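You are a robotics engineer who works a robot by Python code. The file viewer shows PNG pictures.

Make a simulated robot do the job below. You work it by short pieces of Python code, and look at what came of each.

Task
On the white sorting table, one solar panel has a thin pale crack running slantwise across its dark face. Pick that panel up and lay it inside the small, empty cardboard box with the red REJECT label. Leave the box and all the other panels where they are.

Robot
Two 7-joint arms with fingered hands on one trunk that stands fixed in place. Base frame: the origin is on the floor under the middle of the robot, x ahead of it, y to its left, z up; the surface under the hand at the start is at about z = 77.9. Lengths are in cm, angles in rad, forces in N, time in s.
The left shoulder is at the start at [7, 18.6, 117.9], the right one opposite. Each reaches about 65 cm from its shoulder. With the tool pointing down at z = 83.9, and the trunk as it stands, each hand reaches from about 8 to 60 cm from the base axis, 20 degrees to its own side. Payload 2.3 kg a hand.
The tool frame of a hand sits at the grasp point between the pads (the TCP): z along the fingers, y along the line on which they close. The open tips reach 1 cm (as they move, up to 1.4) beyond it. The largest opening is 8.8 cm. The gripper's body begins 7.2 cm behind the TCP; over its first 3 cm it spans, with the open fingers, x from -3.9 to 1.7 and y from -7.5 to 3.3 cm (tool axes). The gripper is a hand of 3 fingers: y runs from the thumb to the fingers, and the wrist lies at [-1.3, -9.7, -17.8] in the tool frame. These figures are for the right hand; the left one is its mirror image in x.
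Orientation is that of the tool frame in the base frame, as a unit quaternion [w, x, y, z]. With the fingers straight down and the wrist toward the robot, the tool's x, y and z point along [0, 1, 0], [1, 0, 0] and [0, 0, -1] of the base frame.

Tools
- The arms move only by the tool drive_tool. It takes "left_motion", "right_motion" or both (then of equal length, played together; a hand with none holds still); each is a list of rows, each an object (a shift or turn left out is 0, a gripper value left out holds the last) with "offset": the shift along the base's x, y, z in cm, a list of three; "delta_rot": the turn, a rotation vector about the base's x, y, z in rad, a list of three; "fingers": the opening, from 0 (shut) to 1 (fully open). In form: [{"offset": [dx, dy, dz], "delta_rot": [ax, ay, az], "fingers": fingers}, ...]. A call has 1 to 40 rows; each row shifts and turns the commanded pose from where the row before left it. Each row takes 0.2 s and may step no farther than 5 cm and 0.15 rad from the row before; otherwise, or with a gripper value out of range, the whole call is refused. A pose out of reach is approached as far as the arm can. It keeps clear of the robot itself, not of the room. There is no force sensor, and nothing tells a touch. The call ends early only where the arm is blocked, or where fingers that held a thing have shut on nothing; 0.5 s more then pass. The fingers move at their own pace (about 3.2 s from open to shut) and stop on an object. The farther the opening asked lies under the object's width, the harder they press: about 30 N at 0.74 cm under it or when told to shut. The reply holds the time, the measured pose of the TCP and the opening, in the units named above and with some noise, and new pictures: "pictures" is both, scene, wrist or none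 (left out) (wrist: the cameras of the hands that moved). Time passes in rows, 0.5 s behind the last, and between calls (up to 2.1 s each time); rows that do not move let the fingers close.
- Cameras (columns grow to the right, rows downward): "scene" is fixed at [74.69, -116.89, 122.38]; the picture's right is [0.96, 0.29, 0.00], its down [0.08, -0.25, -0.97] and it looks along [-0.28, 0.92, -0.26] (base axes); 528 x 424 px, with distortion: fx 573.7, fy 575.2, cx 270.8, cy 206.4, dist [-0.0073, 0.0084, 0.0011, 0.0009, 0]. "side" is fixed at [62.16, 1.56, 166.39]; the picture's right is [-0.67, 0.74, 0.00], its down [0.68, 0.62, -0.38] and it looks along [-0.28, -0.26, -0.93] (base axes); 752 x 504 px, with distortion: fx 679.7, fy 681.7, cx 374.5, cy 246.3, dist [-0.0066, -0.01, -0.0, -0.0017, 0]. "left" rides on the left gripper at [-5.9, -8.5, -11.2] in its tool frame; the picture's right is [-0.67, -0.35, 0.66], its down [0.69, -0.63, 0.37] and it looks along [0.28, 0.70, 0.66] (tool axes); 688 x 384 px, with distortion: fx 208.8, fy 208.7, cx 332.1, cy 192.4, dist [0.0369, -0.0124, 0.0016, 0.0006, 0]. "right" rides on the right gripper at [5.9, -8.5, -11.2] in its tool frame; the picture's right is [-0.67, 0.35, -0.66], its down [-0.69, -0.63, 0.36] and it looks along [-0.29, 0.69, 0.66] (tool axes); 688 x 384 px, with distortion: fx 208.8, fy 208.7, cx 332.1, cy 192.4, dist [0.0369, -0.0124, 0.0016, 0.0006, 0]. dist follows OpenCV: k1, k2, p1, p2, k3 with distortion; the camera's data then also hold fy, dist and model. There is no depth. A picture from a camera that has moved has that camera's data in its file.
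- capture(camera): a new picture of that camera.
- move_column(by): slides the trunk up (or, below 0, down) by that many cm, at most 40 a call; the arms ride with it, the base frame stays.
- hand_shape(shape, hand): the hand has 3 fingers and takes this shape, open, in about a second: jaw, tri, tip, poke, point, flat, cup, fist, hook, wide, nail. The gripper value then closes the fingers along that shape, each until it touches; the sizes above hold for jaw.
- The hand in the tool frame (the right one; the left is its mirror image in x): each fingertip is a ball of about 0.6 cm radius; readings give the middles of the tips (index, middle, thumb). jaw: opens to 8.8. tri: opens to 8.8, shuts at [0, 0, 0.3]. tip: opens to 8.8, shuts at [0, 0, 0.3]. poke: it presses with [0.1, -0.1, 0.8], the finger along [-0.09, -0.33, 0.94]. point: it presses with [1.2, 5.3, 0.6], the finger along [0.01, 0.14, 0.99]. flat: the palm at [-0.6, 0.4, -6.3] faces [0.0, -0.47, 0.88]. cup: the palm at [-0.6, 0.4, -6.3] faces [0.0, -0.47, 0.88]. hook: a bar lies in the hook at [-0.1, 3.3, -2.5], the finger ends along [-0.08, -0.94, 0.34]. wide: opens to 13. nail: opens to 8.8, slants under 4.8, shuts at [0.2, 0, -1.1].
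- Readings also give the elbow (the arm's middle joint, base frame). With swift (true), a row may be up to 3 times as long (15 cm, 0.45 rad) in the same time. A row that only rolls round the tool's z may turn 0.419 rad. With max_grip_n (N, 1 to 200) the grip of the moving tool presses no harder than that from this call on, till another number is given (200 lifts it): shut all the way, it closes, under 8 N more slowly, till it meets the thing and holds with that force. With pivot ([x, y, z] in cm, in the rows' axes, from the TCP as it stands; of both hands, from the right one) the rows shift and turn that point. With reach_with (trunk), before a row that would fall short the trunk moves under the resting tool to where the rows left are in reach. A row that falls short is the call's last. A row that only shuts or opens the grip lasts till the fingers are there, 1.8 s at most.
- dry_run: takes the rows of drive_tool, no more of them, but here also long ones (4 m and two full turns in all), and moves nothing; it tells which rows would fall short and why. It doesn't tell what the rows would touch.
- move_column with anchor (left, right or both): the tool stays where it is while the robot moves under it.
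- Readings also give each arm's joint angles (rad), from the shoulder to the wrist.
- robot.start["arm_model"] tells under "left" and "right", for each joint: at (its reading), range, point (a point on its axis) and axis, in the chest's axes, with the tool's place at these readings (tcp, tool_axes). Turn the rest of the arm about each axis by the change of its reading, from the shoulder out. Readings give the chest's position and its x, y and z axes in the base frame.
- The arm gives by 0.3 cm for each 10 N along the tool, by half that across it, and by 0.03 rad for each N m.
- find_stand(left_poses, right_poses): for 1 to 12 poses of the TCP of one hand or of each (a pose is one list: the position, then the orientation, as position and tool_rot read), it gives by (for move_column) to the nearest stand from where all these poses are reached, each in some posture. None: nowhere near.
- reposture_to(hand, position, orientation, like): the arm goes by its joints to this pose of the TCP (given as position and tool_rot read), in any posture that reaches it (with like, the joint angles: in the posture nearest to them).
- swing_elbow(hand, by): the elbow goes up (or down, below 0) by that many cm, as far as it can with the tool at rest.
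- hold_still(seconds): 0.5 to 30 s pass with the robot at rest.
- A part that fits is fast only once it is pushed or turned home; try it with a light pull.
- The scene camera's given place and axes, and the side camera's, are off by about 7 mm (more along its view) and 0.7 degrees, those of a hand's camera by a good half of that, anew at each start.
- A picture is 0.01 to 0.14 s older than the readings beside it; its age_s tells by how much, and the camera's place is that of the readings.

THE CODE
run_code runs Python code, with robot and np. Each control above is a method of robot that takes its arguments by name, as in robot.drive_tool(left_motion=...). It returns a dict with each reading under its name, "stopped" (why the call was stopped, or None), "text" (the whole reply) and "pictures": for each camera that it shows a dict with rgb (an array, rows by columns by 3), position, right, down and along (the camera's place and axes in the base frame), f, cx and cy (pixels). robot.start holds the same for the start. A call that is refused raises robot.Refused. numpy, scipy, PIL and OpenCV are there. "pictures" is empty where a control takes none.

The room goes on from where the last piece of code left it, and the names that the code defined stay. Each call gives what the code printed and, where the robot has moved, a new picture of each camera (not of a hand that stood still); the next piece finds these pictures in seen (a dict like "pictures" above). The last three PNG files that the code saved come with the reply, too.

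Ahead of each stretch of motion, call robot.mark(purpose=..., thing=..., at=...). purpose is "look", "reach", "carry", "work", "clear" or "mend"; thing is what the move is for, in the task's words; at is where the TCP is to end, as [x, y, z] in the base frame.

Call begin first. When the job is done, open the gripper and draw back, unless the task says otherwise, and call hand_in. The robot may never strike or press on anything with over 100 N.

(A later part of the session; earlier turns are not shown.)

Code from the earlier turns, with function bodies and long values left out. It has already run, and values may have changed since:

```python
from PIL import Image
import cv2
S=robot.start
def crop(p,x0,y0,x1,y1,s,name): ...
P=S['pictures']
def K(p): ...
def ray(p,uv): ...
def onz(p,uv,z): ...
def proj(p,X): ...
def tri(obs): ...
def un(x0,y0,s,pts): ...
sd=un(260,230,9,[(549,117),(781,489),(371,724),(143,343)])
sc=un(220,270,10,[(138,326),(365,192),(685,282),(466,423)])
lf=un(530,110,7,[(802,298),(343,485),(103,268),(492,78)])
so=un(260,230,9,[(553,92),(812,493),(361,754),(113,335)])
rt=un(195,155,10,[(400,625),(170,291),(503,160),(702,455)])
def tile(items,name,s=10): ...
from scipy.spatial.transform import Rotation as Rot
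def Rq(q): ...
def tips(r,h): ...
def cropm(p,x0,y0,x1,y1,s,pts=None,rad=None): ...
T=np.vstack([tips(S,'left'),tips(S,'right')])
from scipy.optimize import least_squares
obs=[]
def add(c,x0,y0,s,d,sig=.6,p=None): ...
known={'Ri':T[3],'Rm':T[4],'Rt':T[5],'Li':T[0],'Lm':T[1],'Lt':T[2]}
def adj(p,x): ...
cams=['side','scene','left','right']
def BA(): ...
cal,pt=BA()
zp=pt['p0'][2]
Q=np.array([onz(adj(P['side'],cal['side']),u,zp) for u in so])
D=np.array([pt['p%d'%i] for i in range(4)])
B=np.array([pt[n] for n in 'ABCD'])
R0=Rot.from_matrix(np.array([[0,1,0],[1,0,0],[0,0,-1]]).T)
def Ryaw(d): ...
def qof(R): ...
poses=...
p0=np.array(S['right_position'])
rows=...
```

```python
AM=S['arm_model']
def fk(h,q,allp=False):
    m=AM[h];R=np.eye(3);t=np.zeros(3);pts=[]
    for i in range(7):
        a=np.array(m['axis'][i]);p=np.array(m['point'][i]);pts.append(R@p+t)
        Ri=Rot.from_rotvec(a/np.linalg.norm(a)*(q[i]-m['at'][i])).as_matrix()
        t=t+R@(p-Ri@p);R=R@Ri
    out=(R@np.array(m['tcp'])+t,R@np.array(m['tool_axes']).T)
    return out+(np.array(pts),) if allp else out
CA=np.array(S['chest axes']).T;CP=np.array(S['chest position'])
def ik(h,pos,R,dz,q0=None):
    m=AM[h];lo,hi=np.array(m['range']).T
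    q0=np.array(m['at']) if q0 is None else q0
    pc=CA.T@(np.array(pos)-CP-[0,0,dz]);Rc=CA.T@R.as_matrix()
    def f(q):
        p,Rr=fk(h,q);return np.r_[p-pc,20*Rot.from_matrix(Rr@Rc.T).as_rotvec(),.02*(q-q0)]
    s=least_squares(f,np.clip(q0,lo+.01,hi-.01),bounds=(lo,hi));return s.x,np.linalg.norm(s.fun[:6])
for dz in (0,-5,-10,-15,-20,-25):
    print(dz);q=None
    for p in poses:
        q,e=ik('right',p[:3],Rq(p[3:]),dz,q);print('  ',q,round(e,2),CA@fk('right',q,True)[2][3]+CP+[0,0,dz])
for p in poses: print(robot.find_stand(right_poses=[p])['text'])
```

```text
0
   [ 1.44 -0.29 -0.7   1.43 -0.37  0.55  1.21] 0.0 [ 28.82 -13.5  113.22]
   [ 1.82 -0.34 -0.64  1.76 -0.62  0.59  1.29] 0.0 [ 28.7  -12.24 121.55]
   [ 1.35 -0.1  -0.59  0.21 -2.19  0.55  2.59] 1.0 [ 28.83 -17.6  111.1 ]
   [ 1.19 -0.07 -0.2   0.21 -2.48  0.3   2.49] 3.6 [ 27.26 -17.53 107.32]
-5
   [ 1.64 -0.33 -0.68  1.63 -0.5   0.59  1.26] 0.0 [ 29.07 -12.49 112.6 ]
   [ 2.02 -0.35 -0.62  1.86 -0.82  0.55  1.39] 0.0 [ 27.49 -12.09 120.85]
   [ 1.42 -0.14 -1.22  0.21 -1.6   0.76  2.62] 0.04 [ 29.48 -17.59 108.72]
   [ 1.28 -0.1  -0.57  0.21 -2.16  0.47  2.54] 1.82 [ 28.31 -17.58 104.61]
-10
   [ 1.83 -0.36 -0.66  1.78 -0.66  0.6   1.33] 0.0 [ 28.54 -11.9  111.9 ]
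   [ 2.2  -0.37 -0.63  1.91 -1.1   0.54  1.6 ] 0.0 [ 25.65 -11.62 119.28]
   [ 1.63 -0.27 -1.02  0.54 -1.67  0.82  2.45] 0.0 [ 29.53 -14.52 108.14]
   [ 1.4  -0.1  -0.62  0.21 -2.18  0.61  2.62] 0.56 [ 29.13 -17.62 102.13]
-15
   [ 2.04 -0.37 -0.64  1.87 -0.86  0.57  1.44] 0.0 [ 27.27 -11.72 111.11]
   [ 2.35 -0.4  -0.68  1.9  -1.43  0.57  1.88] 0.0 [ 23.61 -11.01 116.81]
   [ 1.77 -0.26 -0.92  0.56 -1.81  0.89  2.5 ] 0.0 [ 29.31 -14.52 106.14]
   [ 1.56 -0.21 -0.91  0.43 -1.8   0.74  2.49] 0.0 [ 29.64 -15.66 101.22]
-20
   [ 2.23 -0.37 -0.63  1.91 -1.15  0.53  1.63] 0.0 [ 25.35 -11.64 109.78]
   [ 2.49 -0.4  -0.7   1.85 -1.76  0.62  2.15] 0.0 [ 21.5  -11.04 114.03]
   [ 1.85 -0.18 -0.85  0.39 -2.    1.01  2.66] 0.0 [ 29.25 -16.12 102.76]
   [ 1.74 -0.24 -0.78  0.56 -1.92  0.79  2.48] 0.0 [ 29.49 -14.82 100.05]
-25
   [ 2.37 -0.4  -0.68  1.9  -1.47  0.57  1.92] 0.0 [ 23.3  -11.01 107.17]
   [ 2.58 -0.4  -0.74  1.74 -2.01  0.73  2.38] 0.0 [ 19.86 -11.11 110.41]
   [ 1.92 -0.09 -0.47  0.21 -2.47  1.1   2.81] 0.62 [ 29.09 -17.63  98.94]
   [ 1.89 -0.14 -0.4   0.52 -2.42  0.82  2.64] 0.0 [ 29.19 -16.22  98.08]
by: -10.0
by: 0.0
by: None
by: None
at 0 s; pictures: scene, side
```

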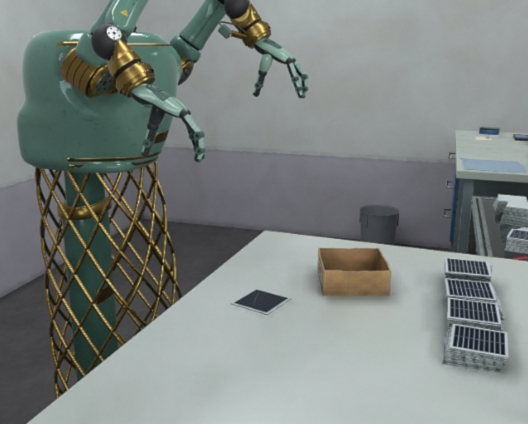

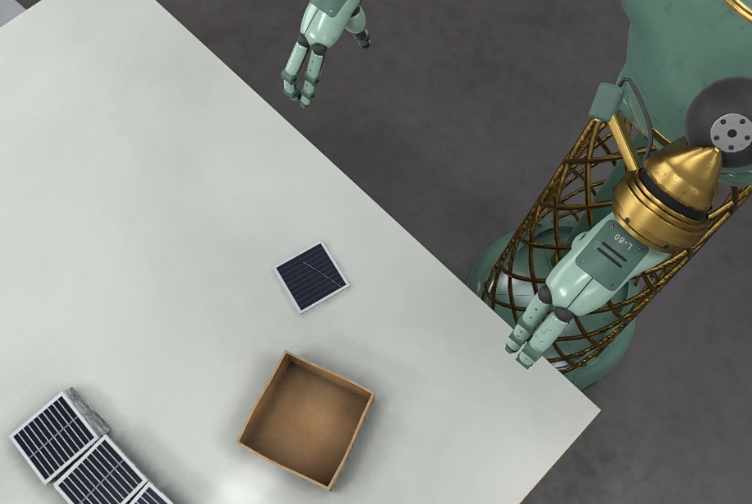

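```python
def rows_path(pts,Ra,Rb,fing=None,u=None):
    n=len(pts)-1;rv=(Rb*Ra.inv()).as_rotvec();rows=[]
    if u is None: u=np.linspace(0,1,n+1)
    for i in range(n):
        r=dict(offset=[float(v) for v in pts[i+1]-pts[i]],delta_rot=[float(v) for v in rv*(u[i+1]-u[i])])
        if fing is not None: r['fingers']=fing
        rows.append(r)
    return rows
def ease(n): t=np.linspace(0,1,n+1); return t*t*(3-2*t)
def bez(C,u):
    from math import comb
    C=np.array(C,float);n=len(C)-1
    return sum(comb(n,i)*((1-u)**(n-i)*u**i)[:,None]*C[i] for i in range(n+1))
def show(r):
    print(r['stopped'],r['clock'],r['right_position'],r['right_tool_rot'],'w',r['right_width'],r['right_fingertips'],r['right_joint angles'],r['chest position'])
    print(' tips',tips(r,'right').round(2).tolist())
robot.mark(purpose='reach',thing='cracked solar panel',at=[45.1,-26.3,78.7])
r=robot.move_column(by=-17);show(r)
p0=np.array(r['right_position']);Ra=Rq(r['right_tool_rot'])
tg=np.array([45.1,-26.32,81.5]);u=ease(9)
rows=rows_path(bez([p0,[43,-27.3,87.5],tg],u),Ra,Ryaw(-16.4),1.0,u)
d=robot.dry_run(right_motion=rows+[dict(offset=[0,0,-2.8]),dict(offset=[0,0,7]),dict(offset=[14.2,13.6,0],delta_rot=[0,0,np.radians(13)]),dict(offset=[0,0,-6.7])]);print(d['text'])
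d=robot.dry_run(right_motion=rows);print(d['text'])
if r['stopped'] is None and 'would fall short: row' not in d['text']:
    r=robot.drive_tool(right_motion=rows);show(r)
```

```text
None 2.6 [31.66, -32.62, 88.45] [-0.002, 0.708, 0.706, -0.001] w 8.76 [[0.43, 4.94, 0.22], [-0.84, 4.97, 0.26], [-0.04, -4.99, 0.14]] [2.571, -0.147, -1.063, 2.325, -1.532, 1.009, 1.042] [0.3, -0.06, 100.82]
 tips [[36.6, -32.2, 88.21], [36.63, -33.47, 88.17], [26.67, -32.65, 88.33]]
every row is in reach
right fingertips at the last pose, as now bent (base frame): [[64.2, -12.4, 78.7], [64.2, -13.8, 78.6], [54.3, -12.4, 78.8]]
every row is in reach
right fingertips at the last pose, as now bent (base frame): [[49.9, -27.1, 81.2], [49.6, -28.5, 81.1], [40.2, -24.8, 81.3]]
None 5.5 [45.06, -26.22, 81.35] [0.002, 0.8, 0.6, 0.0] w 8.76 [[0.43, 4.94, 0.22], [-0.84, 4.97, 0.26], [-0.04, -4.99, 0.14]] [2.337, -0.216, -0.452, 1.948, -1.0, 0.367, 1.337] [0.56, 0.0, 100.87]
 tips [[49.92, -27.19, 81.14], [49.6, -28.42, 81.11], [40.26, -24.86, 81.19]]
at 6 s; pictures: scene, right, left, side
```

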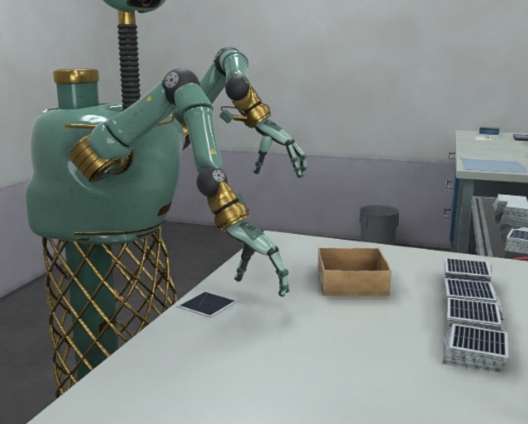

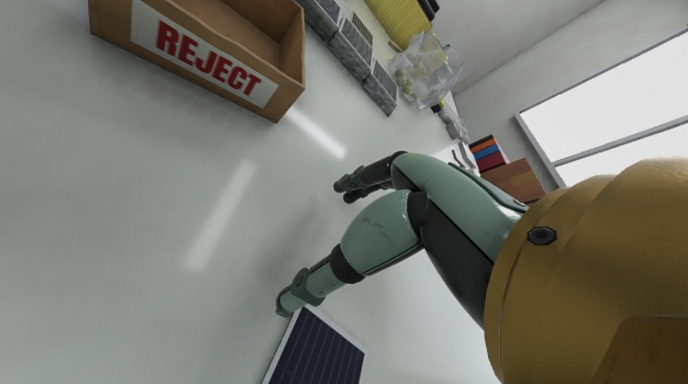

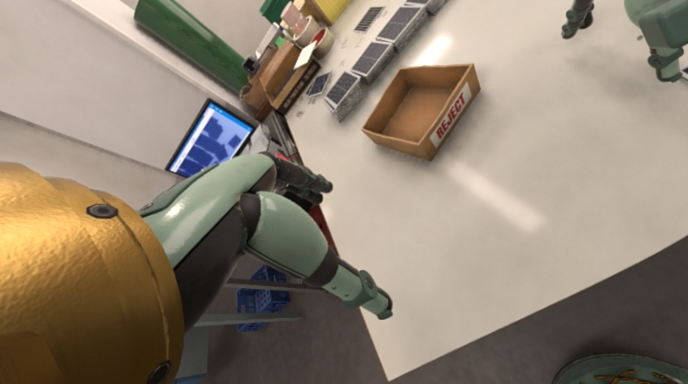

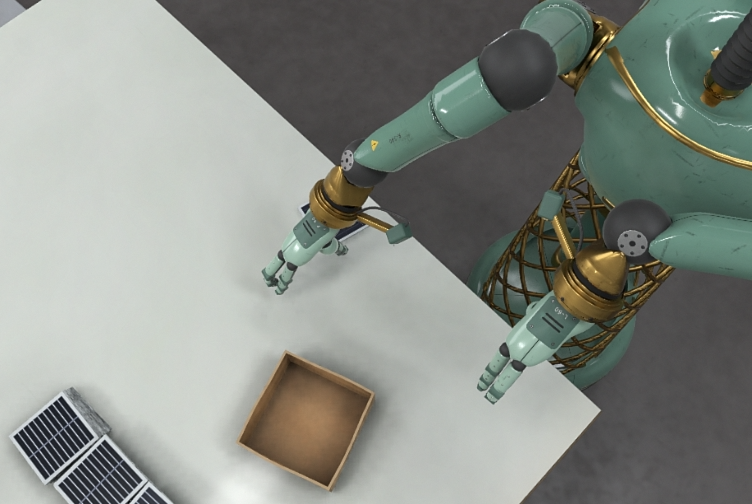

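```python
P1=dict(seen)
c={k:robot.capture(camera=k) for k in ('scene','right','side')}
print(c['scene']['text'])
P2={k:c[k]['pictures'][k] for k in c}
Image.fromarray(np.vstack([cropm(P1['scene'],160,280,260,325,10),cropm(P2['scene'],160,280,260,325,10)])).save('a.png')
crop(P2['right'],250,290,380,384,9,'b.png')
crop(P2['side'],285,180,395,270,9,'c.png')
```

```text
taken
at 6 s; pictures: a.png, b.png, c.png
```

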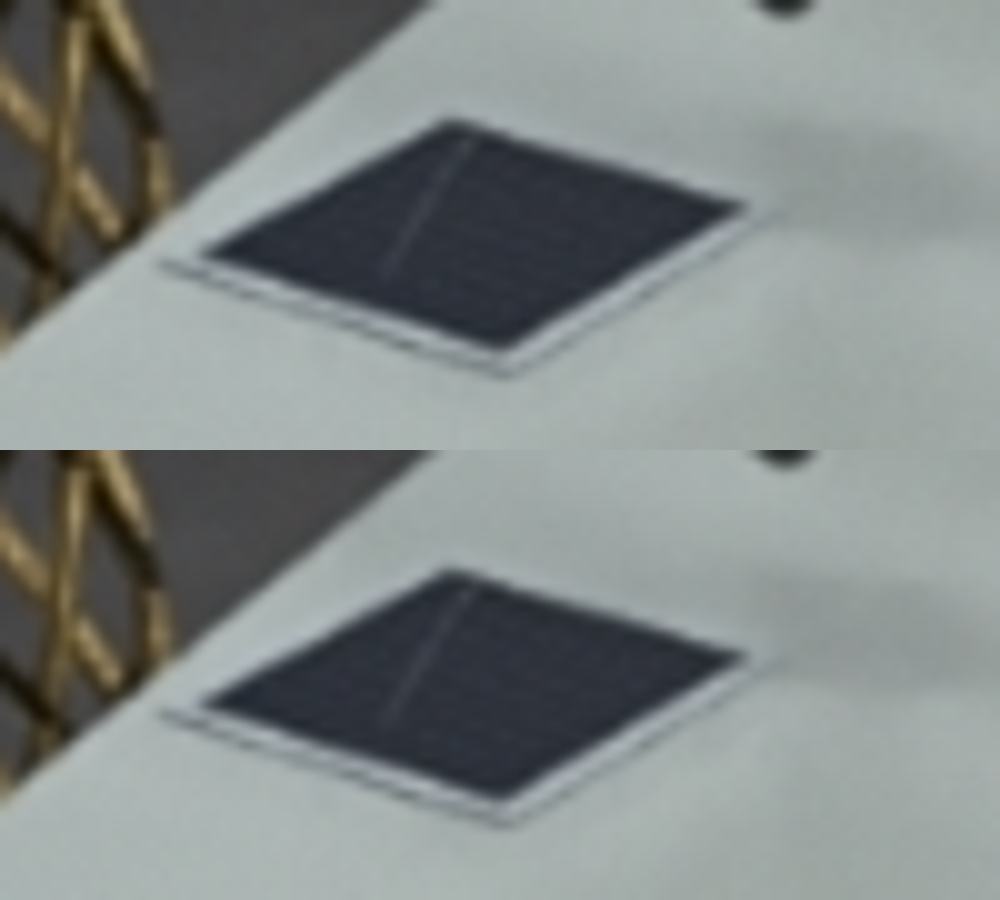

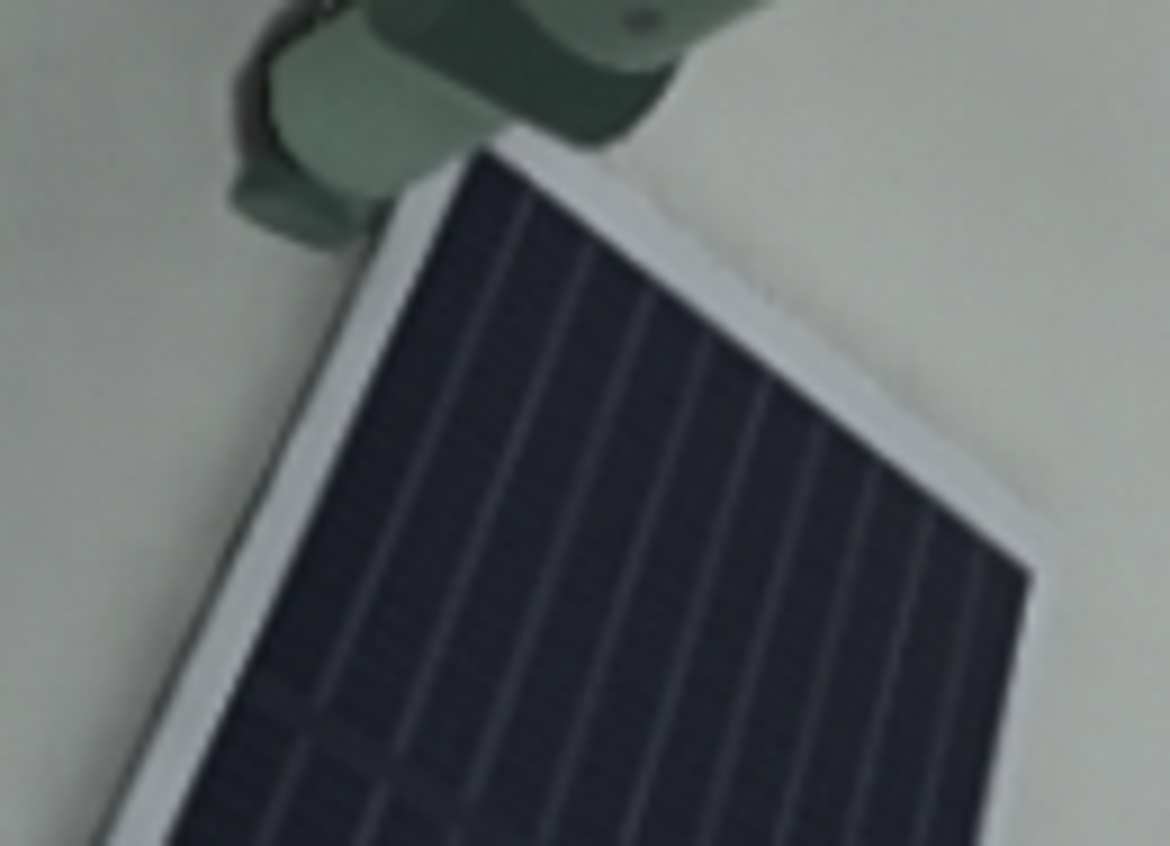

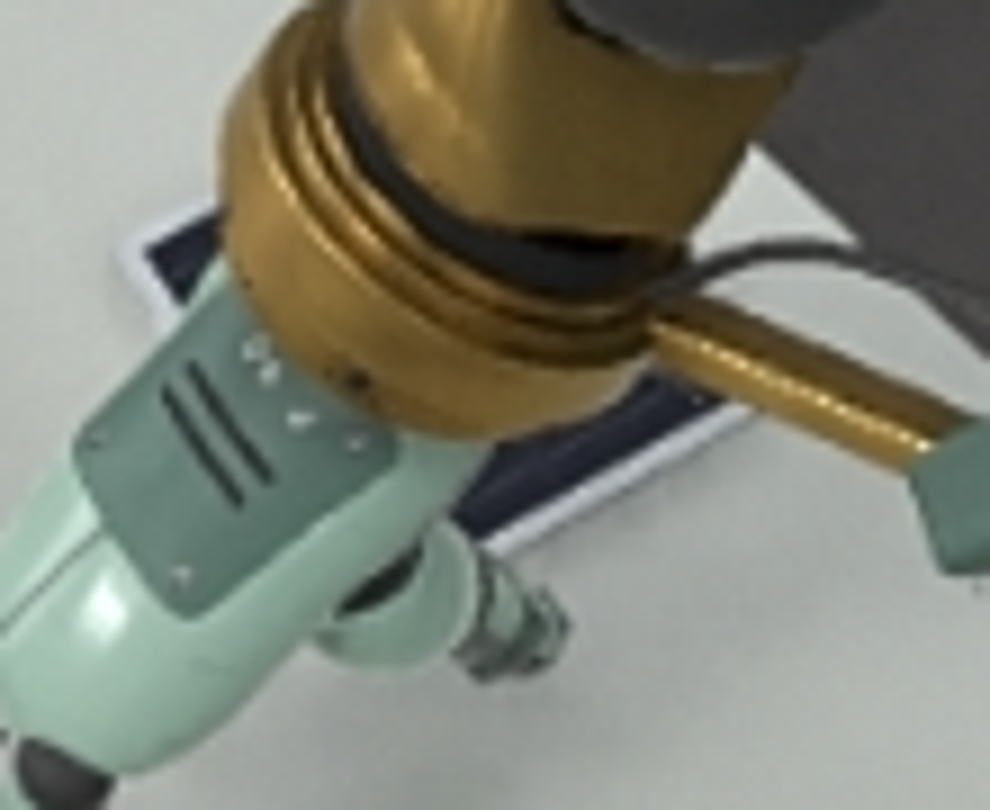

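```python
add('scene',160,280,10,dict(q0=(197,257),q1=(450,117),q2=(754,206),q3=(501,354)),.4,P2['scene'])
add('right',250,290,9,dict(q2=(478,143),q3=(1033,571)),.4,P2['right'])
add('side',285,180,9,dict(q3=(143,248)),.4,P2['side'])
cal,pt=BA()
for c_ in cal: print(c_,cal[c_][:3],np.degrees(cal[c_][3:]))
for n in pt: print(n,pt[n])
for o in obs:
    if o[2][0]=='q': print(o[0],o[2],onz(adj(o[1],cal[o[0]]),o[3],pt['p0'][2]))
crop(P2['right'],80,0,320,135,5,'a.png')
crop(P1['left'],352,52,492,172,8,'b.png')
```

```text
cost 23.988160254257867 77
side [-0.19  0.03 -0.46] [-0.25 -0.09  0.08]
scene [-0.23  0.36 -0.44] [-0.45  0.13 -0.07]
left [-0.11  0.06 -0.01] [ 0.09 -0.04  0.32]
right [ 0.12 -0.07 -0.28] [ 0.12 -0.09 -0.38]
A [ 55.27 -20.33  82.94]
Ab [ 55.32 -20.37  77.92]
B [51.7 -8.5 82.9]
Bb [51.73 -8.46 77.93]
C [63.52 -4.87 82.87]
Cb [63.57 -4.87 77.92]
D [ 67.1  -16.76  82.96]
Db [ 67.13 -16.76  77.92]
T [33.02 14.05 77.92]
p0 [ 40.7  -28.75  78.19]
p1 [ 42.75 -21.83  78.19]
p2 [ 49.59 -23.84  78.18]
p3 [ 47.57 -30.78  78.19]
q0 [  84.1  -136.27  131.91]
q1 [ 175.38 -344.11  230.83]
q2 [ 40.66 -27.72  78.15]
q3 [ 38.67 -34.69  78.18]
scene q0 [ 31.99 -32.72  78.19]
scene q1 [ 33.87 -25.78  78.19]
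scene q2 [ 40.69 -27.8   78.19]
scene q3 [ 38.64 -34.68  78.19]
right q2 [ 40.65 -27.69  78.19]
right q3 [ 38.67 -34.66  78.19]
side q3 [ 38.68 -34.7   78.19]
at 6 s; pictures: a.png, b.png
```

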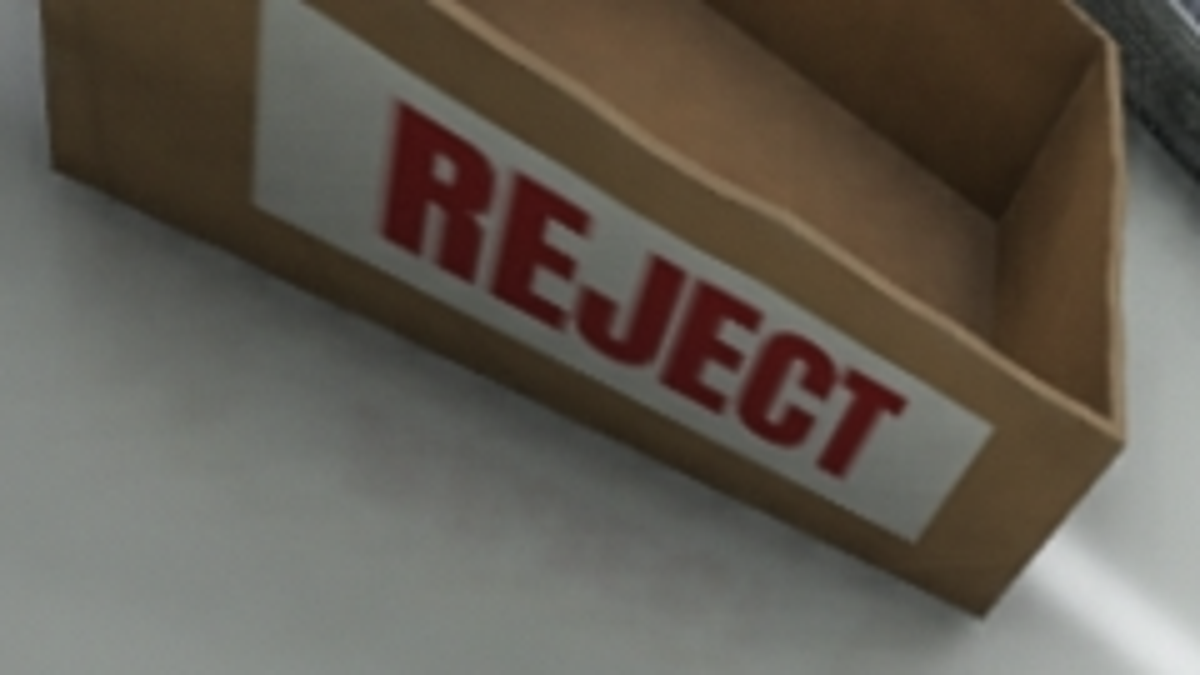

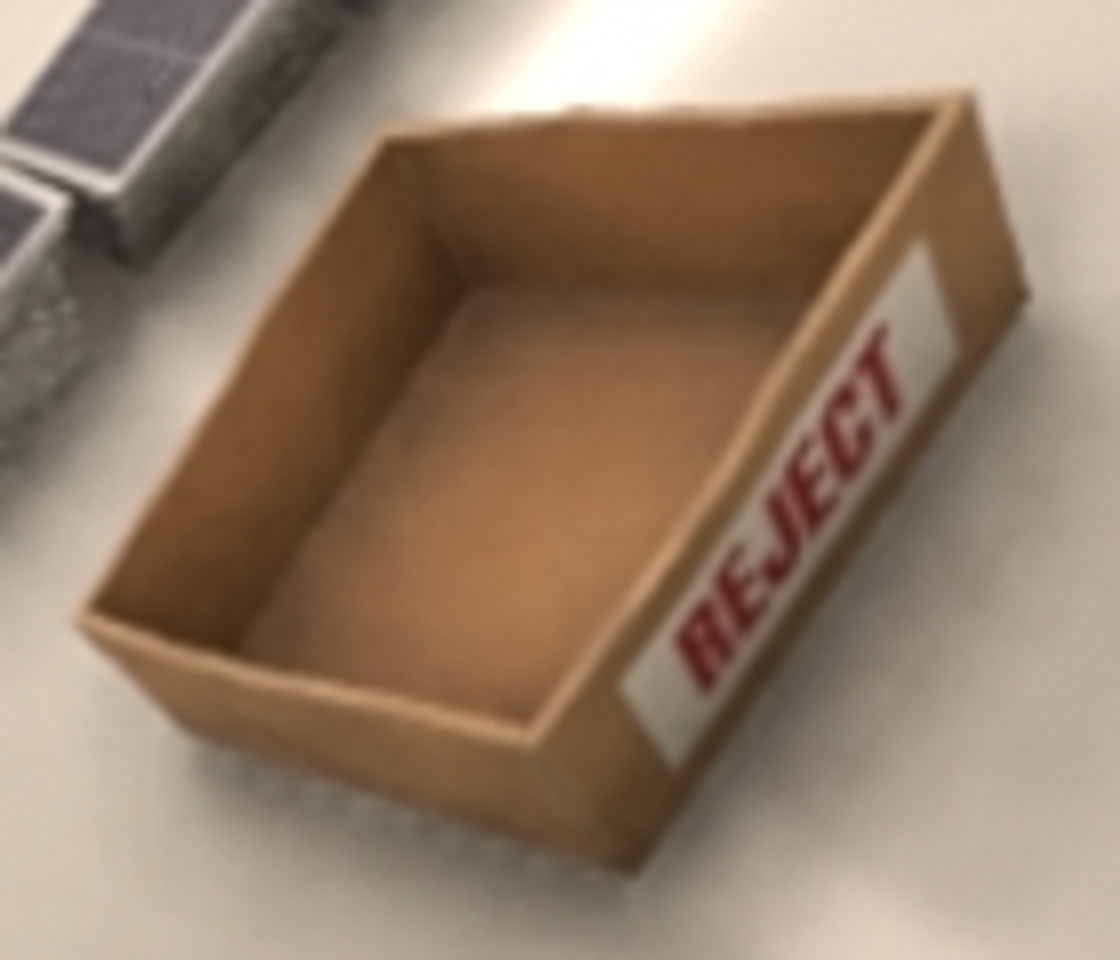

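```python
obs[:]=[o for o in obs if o[2] not in('q0','q1')]
add('right',80,0,5,dict(Bb=(52,167),Ab=(984,620),A=(1126,442),D=(1115,40)),.5,P2['right'])
add('left',352,52,8,dict(A=(974,90),B=(531,746),C=(73,620),D=(383,130),Ab=(1032,297),Bb=(634,879)),.6,P1['left'])
cal,pt=BA()
for c_ in cal: print(c_,cal[c_][:3],np.degrees(cal[c_][3:]))
for n in pt: print(n,pt[n])
def C(p,k): return adj(p[k],cal[k])
g=P['side']['rgb'].astype(float).mean(2)
E=[]
for y in range(20,280,20):
    x=int(156+(601-156)*y/409);row=g[y,x-10:x+10];th=(row[:3].mean()+row[-3:].mean())/2
    i=np.argmax(row<th);xe=x-10+i-1+(row[i-1]-th)/(row[i-1]-row[i]);E.append(onz(C(P,'side'),(xe,y),pt['T'][2]))
E=np.array(E);print(E);print(np.polyfit(E[:,1],E[:,0],1))
# rectified top view of the panel from the hand camera
zp=(pt['q2'][2]+pt['q3'][2])/2
def rect(p,c,yaw,z,half=6,s=80):
    a=np.radians(yaw);ey=np.array([np.cos(a),np.sin(a),0]);ex=np.array([np.sin(a),-np.cos(a),0])
    v=(np.arange(int(2*half*s))+.5)/s-half;U,V=np.meshgrid(v,-v)
    X=np.array([c[0],c[1],z])+U.reshape(-1,1)*ex+V.reshape(-1,1)*ey
    m=proj(p,X).reshape(U.shape+(2,)).astype(np.float32)
    return cv2.remap(p['rgb'],m[...,0],m[...,1],cv2.INTER_CUBIC)
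im=rect(C(P2,'right'),(36.26,-30.2),-16.2,zp);Image.fromarray(im).save('a.png')
pr=im[280:440,110:230].astype(float).mean((0,2));print([(round((i+110+.5)/80-6,2),int(v)) for i,v in enumerate(pr)][::2])
pr=im[130:230,400:700].astype(float).mean((1));print([(round(6-(i+130+.5)/80,2),int(v.mean()),int(v[2]-v[1])) for i,v in enumerate(pr)][::3])
```

```text
cost 32.80114111508022 99
side [-0.15  0.01 -0.64] [-0.31 -0.1   0.05]
scene [-0.19  0.37 -0.57] [-0.44  0.13 -0.14]
left [-0.27 -0.   -0.06] [-0.02 -0.02  0.34]
right [ 0.13  0.05 -0.13] [ 0.31 -0.2  -0.3 ]
A [ 55.32 -20.29  82.91]
Ab [ 55.36 -20.34  77.88]
B [51.76 -8.4  82.86]
Bb [51.76 -8.35 77.9 ]
C [63.6  -4.78 82.87]
Cb [63.64 -4.77 77.89]
D [ 67.17 -16.66  82.94]
Db [ 67.21 -16.66  77.89]
T [33.01 14.18 77.89]
p0 [ 40.74 -28.73  78.15]
p1 [ 42.8  -21.78  78.15]
p2 [ 49.65 -23.79  78.15]
p3 [ 47.63 -30.74  78.16]
q2 [ 40.69 -27.72  78.12]
q3 [ 38.73 -34.66  78.11]
[[ 28.24 -73.39  77.89]
 [ 28.54 -67.75  77.89]
 [ 28.85 -62.28  77.89]
 [ 29.13 -56.95  77.89]
 [ 29.43 -51.77  77.89]
 [ 29.69 -46.71  77.89]
 [ 29.97 -41.8   77.89]
 [ 30.23 -37.    77.89]
 [ 30.49 -32.33  77.89]
 [ 30.75 -27.77  77.89]
 [ 31.   -23.33  77.89]
 [ 31.23 -18.97  77.89]
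 [ 31.46 -14.73  77.89]]
[ 0.06 32.27]
[(-4.62, 122), (-4.59, 121), (-4.57, 120), (-4.54, 119), (-4.52, 118), (-4.49, 117), (-4.47, 116), (-4.44, 114), (-4.42, 113), (-4.39, 111), (-4.37, 110), (-4.34, 108), (-4.32, 107), (-4.29, 106), (-4.27, 105), (-4.24, 105), (-4.22, 103), (-4.19, 100), (-4.17, 92), (-4.14, 82), (-4.12, 72), (-4.09, 68), (-4.07, 74), (-4.04, 89), (-4.02, 108), (-3.99, 126), (-3.97, 138), (-3.94, 145), (-3.92, 146), (-3.89, 146), (-3.87, 146), (-3.84, 145), (-3.82, 146), (-3.79, 148), (-3.77, 150), (-3.74, 152), (-3.72, 151), (-3.69, 142), (-3.67, 125), (-3.64, 100), (-3.62, 74), (-3.59, 51), (-3.57, 35), (-3.54, 27), (-3.52, 25), (-3.49, 26), (-3.47, 28), (-3.44, 30), (-3.42, 31), (-3.39, 31), (-3.37, 31), (-3.34, 32), (-3.32, 32), (-3.29, 32), (-3.27, 32), (-3.24, 32), (-3.22, 32), (-3.19, 32), (-3.17, 31), (-3.14, 31)]
[(4.37, 155, -3), (4.33, 155, -3), (4.29, 154, -3), (4.26, 152, -3), (4.22, 151, -3), (4.18, 150, -3), (4.14, 149, -2), (4.11, 148, -2), (4.07, 149, -1), (4.03, 153, 0), (3.99, 157, 0), (3.96, 160, 1), (3.92, 161, 2), (3.88, 161, 2), (3.84, 161, 3), (3.81, 161, 3), (3.77, 162, 3), (3.73, 165, 3), (3.69, 167, 3), (3.66, 160, 4), (3.62, 132, 5), (3.58, 90, 6), (3.54, 54, 6), (3.51, 36, 7), (3.47, 34, 8), (3.43, 37, 8), (3.39, 39, 8), (3.36, 39, 8), (3.32, 40, 8), (3.28, 39, 8), (3.24, 39, 8), (3.21, 39, 8), (3.17, 39, 8), (3.13, 40, 8)]
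at 6 s; pictures: a.png
```

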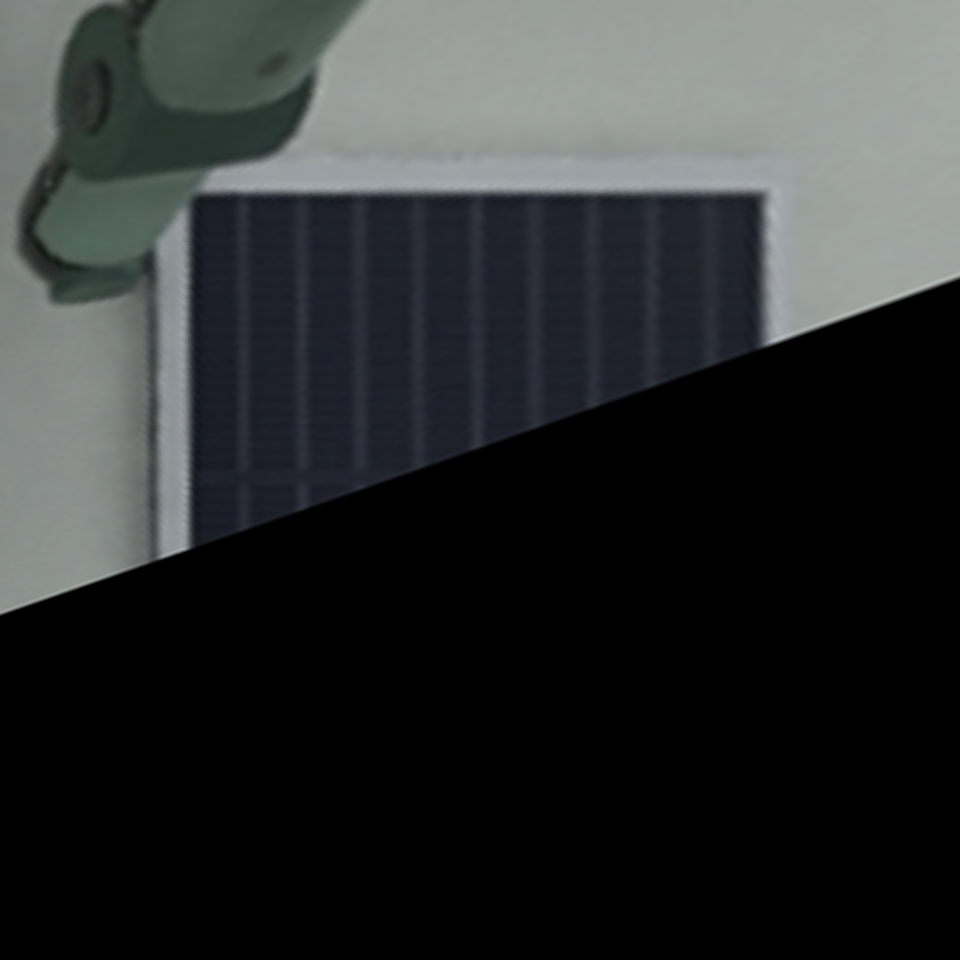

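```python
lean=Rot.from_rotvec([-0.009,-0.025,0])
Rg=Ryaw(-16.2)*lean
robot.mark(purpose='reach',thing='cracked solar panel',at=[36.28,-30.19,78.7])
p0=np.array(r['right_position']);Ra=Rq(r['right_tool_rot'])
tg=np.array([36.28,-30.19,79.35]);u=ease(8)
rows=rows_path(bez([p0,[37,-29.9,81.8],tg],u),Ra,Rg,1.0,u)
d=robot.dry_run(right_motion=rows);print(d['text'])
if 'every row' in d['text']:
    r=robot.drive_tool(right_motion=rows);show(r)
    print((Rq(r['right_tool_rot'])*Rg.inv()).as_rotvec()*1000)
```

```text
every row is in reach
right fingertips at the last pose, as now bent (base frame): [[41.1, -31.1, 79.2], [40.8, -32.5, 79.2], [31.5, -28.8, 79.3]]
None 7.5 [36.28, -30.16, 79.52] [0.012, 0.8, 0.6, -0.005] w 8.76 [[0.43, 4.94, 0.22], [-0.84, 4.97, 0.26], [-0.04, -4.99, 0.14]] [2.293, -0.183, -0.646, 2.335, -0.705, 0.771, 0.867] [0.52, -0.02, 100.85]
 tips [[41.14, -31.14, 79.36], [40.82, -32.36, 79.34], [31.48, -28.81, 79.32]]
[ 1.32 -4.76 -0.99]
at 7 s; pictures: scene, right, side
```

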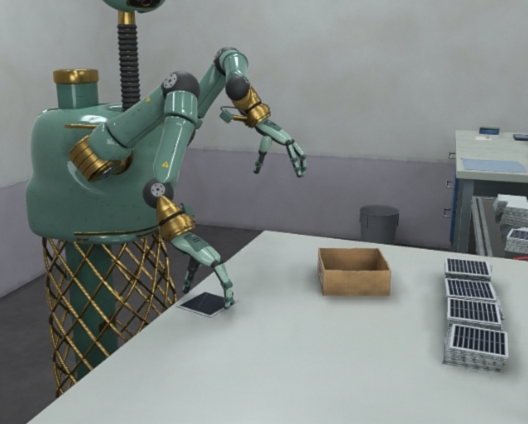

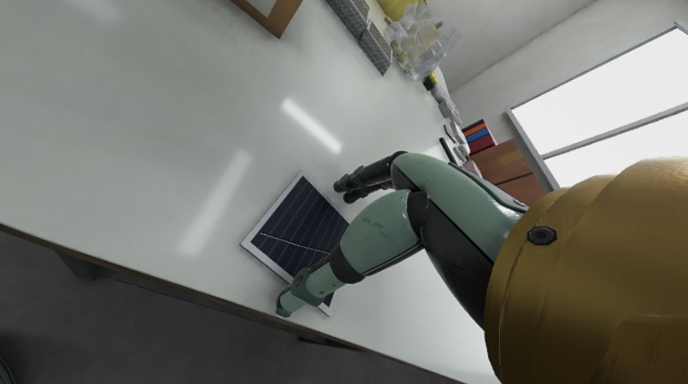

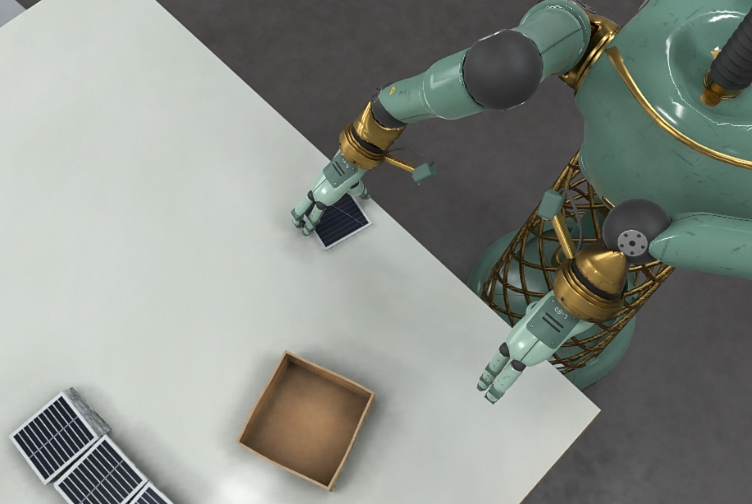

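```python
P3=dict(seen);r3=r
Tt=tips(r,'right');Tl=Tt.copy();Tl[:,2]=78.5
Image.fromarray(cropm(C(P3,'right'),230,160,380,330,6,np.vstack([Tt]),.6)).save('a.png')
im=rect(C(P3,'right'),(36.28,-30.16),-16.2,zp)
cv2.rectangle(im,(160,160),(800,800),(255,0,0),1);Image.fromarray(im).save('b.png')
Image.fromarray(np.hstack([cropm(C(P3,'scene'),165,250,250,325,8,Tt,.6),cropm(C(P3,'side'),285,180,380,255,8,Tt,.6)])).save('c.png')
```

```text
at 7 s; pictures: a.png, b.png, c.png
```

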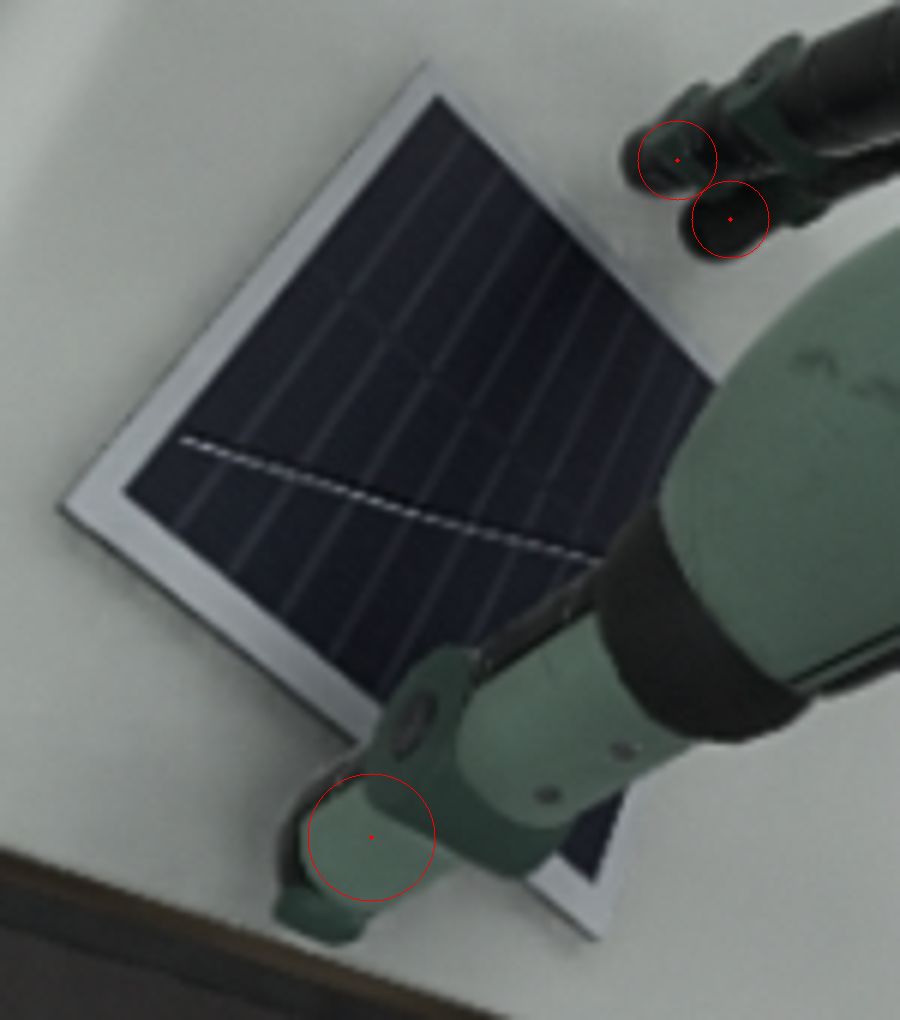

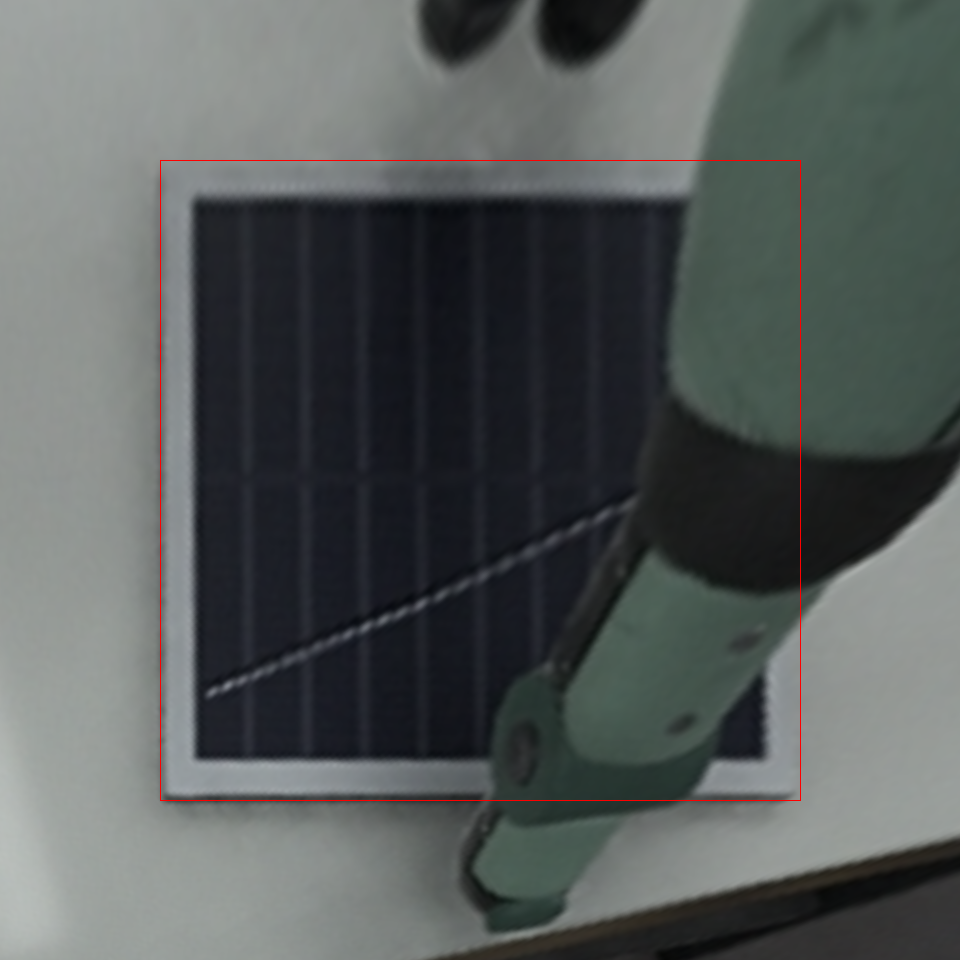

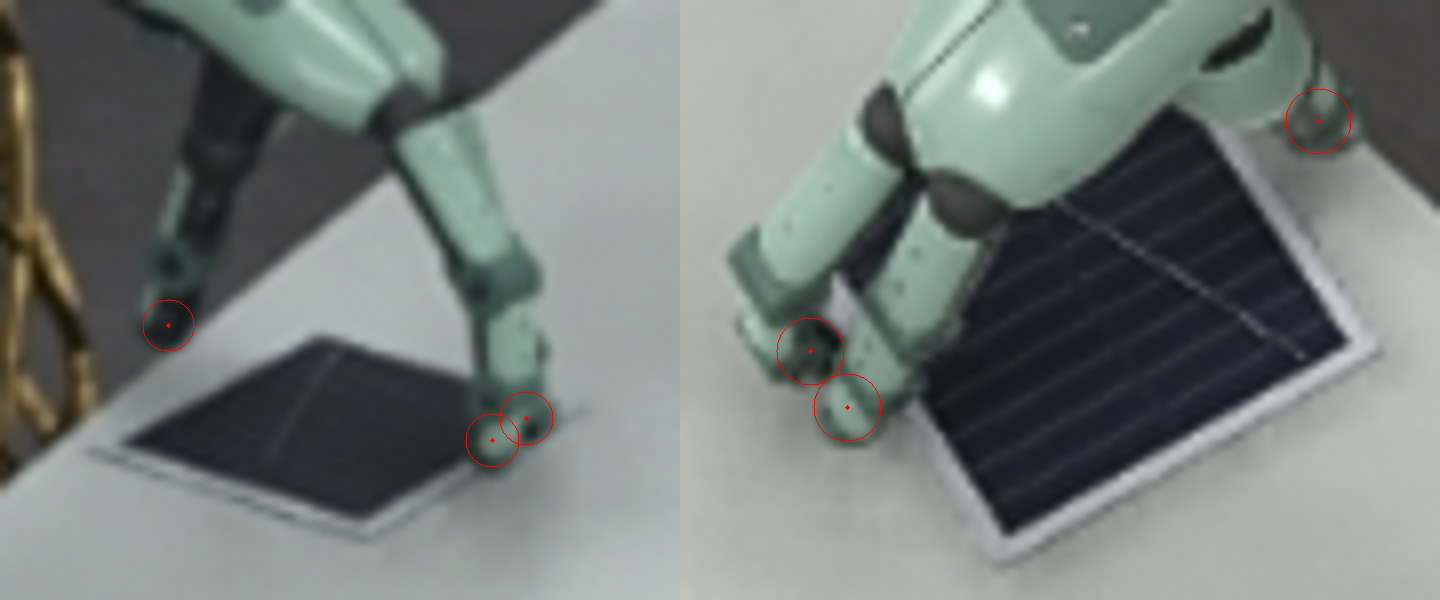

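```python
r=robot.drive_tool(right_motion=[dict(offset=[0,0,-.45]),dict(offset=[0,0,-.33]),dict(offset=[0,0,-.2])],max_grip_n=6);show(r)
print((Rq(r['right_tool_rot'])*Rg.inv()).as_rotvec()*1000)
```

```text
None 8.5 [36.16, -30.28, 78.76] [0.015, 0.8, 0.6, -0.003] w 8.76 [[0.43, 4.94, 0.22], [-0.84, 4.97, 0.26], [-0.04, -4.99, 0.14]] [2.244, -0.176, -0.642, 2.323, -0.661, 0.801, 0.845] [0.24, 0.05, 100.89]
 tips [[41.03, -31.26, 78.63], [40.7, -32.48, 78.62], [31.36, -28.93, 78.52]]
[ -1.07 -11.56  -0.9 ]
at 8 s; pictures: scene, right, side
```

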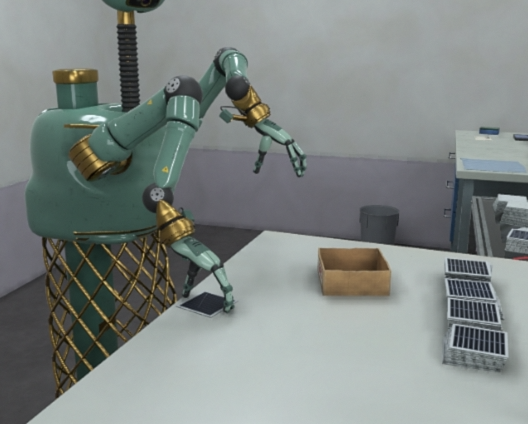

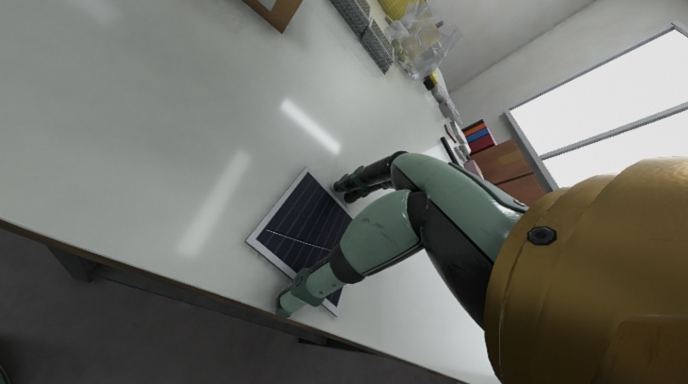

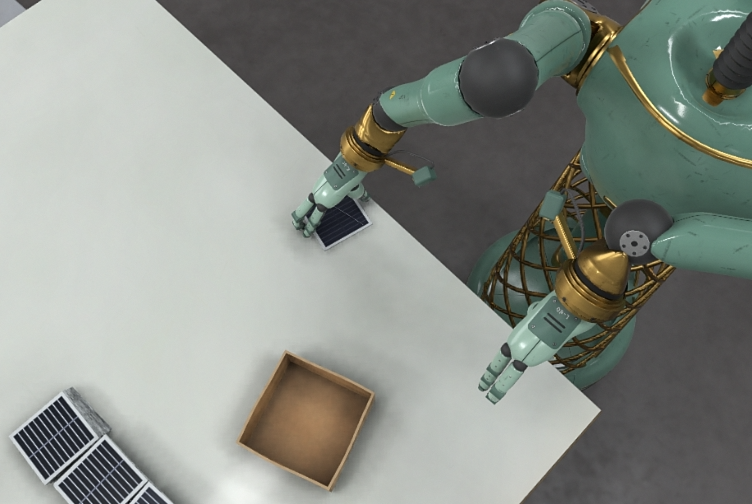

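```python
P4=dict(seen);r4=r
print(r3['text']);print(r4['text'])
from scipy.ndimage import map_coordinates
def edgepts(p,c,yaw,z,hx=3.58,hy=3.54,Rp=None):
    # dark-face edge points in the picture, with the side they belong to
    Rp=Rot.from_euler('z',yaw,degrees=True) if Rp is None else Rp;c=np.array([c[0],c[1],z]);g=p['rgb'].astype(float).mean(2);out=[]
    for ax,sg,h in((0,1,hy),(0,-1,hy),(1,1,hx),(1,-1,hx)):
        for t in np.linspace(-3.3,3.3,34):
            s=np.linspace(-.28,.28,29);L=np.zeros((29,3));L[:,ax]=sg*(h+s);L[:,1-ax]=t
            uv=proj(p,c+Rp.apply(L));v=map_coordinates(g,[uv[:,1],uv[:,0]],order=1)
            b=[map_coordinates(p['rgb'][...,k].astype(float),[uv[:,1],uv[:,0]],order=1) for k in (1,2)]
            if v[:4].mean()<45 and v[-6:].max()>90 and (b[1]-b[0])[:5].mean()>3 and (b[1]-b[0])[-6:].mean()>-2:
                th=(v[:4].mean()+v[-8:].max())/2;i=np.argmax(v>th);f=(th-v[i-1])/(v[i]-v[i-1]);out.append((ax,sg*h,uv[i-1]+f*(uv[i]-uv[i-1])))
    return out
def fitpanel(p,c,yaw,z,free=True,Rp=None):
    Rp=Rot.from_euler('z',yaw,degrees=True) if Rp is None else Rp
    e=edgepts(p,c,yaw,z,Rp=Rp);rs=[ray(p,o[2]) for o in e]
    def f(x):
        R=Rot.from_rotvec(x[3:])*Rp;res=[]
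        for (ax,h,_),(o,d) in zip(e,rs):
            ol=R.inv().apply(o-x[:3]);dl=R.inv().apply(d);res.append((ol-dl*ol[2]/dl[2])[ax]-h)
        return np.r_[res,x[3:5]*(0 if free else 1000)]
    s=least_squares(f,[c[0],c[1],z,0,0,0],loss='soft_l1',f_scale=.02)
    return s.x[:3],np.degrees(s.x[3:]),len(e),round(np.std(s.fun),3)
for PP in (P3,P4):
    for fr in (True,False): print(fitpanel(C(PP,'right'),(36.28,-30.16),-16.2,zp,fr))
Tt=tips(r,'right')
Image.fromarray(cropm(C(P4,'right'),230,160,380,330,6)).save('a.png')
Image.fromarray(np.hstack([cropm(C(P3,'scene'),165,250,250,325,8),cropm(C(P4,'scene'),165,250,250,325,8)])).save('c.png')
```

```text
clock: 7.5
left_position: [40.23, 1.36, 95.87]
left_tool_rot: [-0.001, 0.707, 0.707, 0.0]
left_width: 8.77
left_shape: jaw
left_fingertips: [[-0.5, 4.87, 0.23], [0.92, 4.99, 0.29], [-0.02, -4.93, 0.01]]
left_joint angles: [2.536, 0.199, 1.051, 1.808, 1.799, 1.073, -1.674]
left_elbow: [20.9, 21.23, 119.07]
right_position: [36.28, -30.16, 79.52]
right_tool_rot: [0.012, 0.8, 0.6, -0.005]
right_width: 8.76
right_shape: jaw
right_fingertips: [[0.43, 4.94, 0.22], [-0.84, 4.97, 0.26], [-0.04, -4.99, 0.14]]
right_joint angles: [2.293, -0.183, -0.646, 2.335, -0.705, 0.771, 0.867]
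right_elbow: [25.41, -15.84, 114.59]
right joints allow a turn about the tool's z of: [0.349, -4.189]
trunk travel left (down, up): [-56.7, 27.3]
chest position: [0.52, -0.02, 100.85]
chest axes: [[1.0, 0.0, -0.0045], [0.0, 1.0, 0.001], [0.0045, -0.001, 1.0]]
clock: 8.5
left_position: [40.09, 1.39, 95.95]
left_tool_rot: [0.0, 0.707, 0.707, -0.001]
left_width: 8.77
left_shape: jaw
left_fingertips: [[-0.5, 4.87, 0.23], [0.92, 4.99, 0.29], [-0.02, -4.93, 0.01]]
left_joint angles: [2.532, 0.197, 1.049, 1.803, 1.799, 1.072, -1.677]
left_elbow: [21.2, 21.25, 118.96]
right_position: [36.16, -30.28, 78.76]
right_tool_rot: [0.015, 0.8, 0.6, -0.003]
right_width: 8.76
right_shape: jaw
right_fingertips: [[0.43, 4.94, 0.22], [-0.84, 4.97, 0.26], [-0.04, -4.99, 0.14]]
right_joint angles: [2.244, -0.176, -0.642, 2.323, -0.661, 0.801, 0.845]
right_elbow: [25.83, -15.84, 113.96]
right joints allow a turn about the tool's z of: [0.349, -4.189]
trunk travel left (down, up): [-56.7, 27.3]
chest position: [0.24, 0.05, 100.89]
chest axes: [[1.0, -0.0001, -0.0027], [0.0001, 1.0, -0.0002], [0.0027, 0.0002, 1.0]]
(array([ 36.32, -30.17,  78.09]), array([0.29, 0.24, 0.2 ]), 84, np.float64(0.006))
(array([ 36.34, -30.19,  78.05]), array([0.  , 0.  , 0.19]), 84, np.float64(0.008))
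(array([ 36.28, -30.14,  78.32]), array([0.32, 0.28, 0.07]), 69, np.float64(0.004))
(array([ 36.31, -30.16,  78.28]), array([0.  , 0.  , 0.09]), 69, np.float64(0.009))
at 8 s; pictures: a.png, c.png
```

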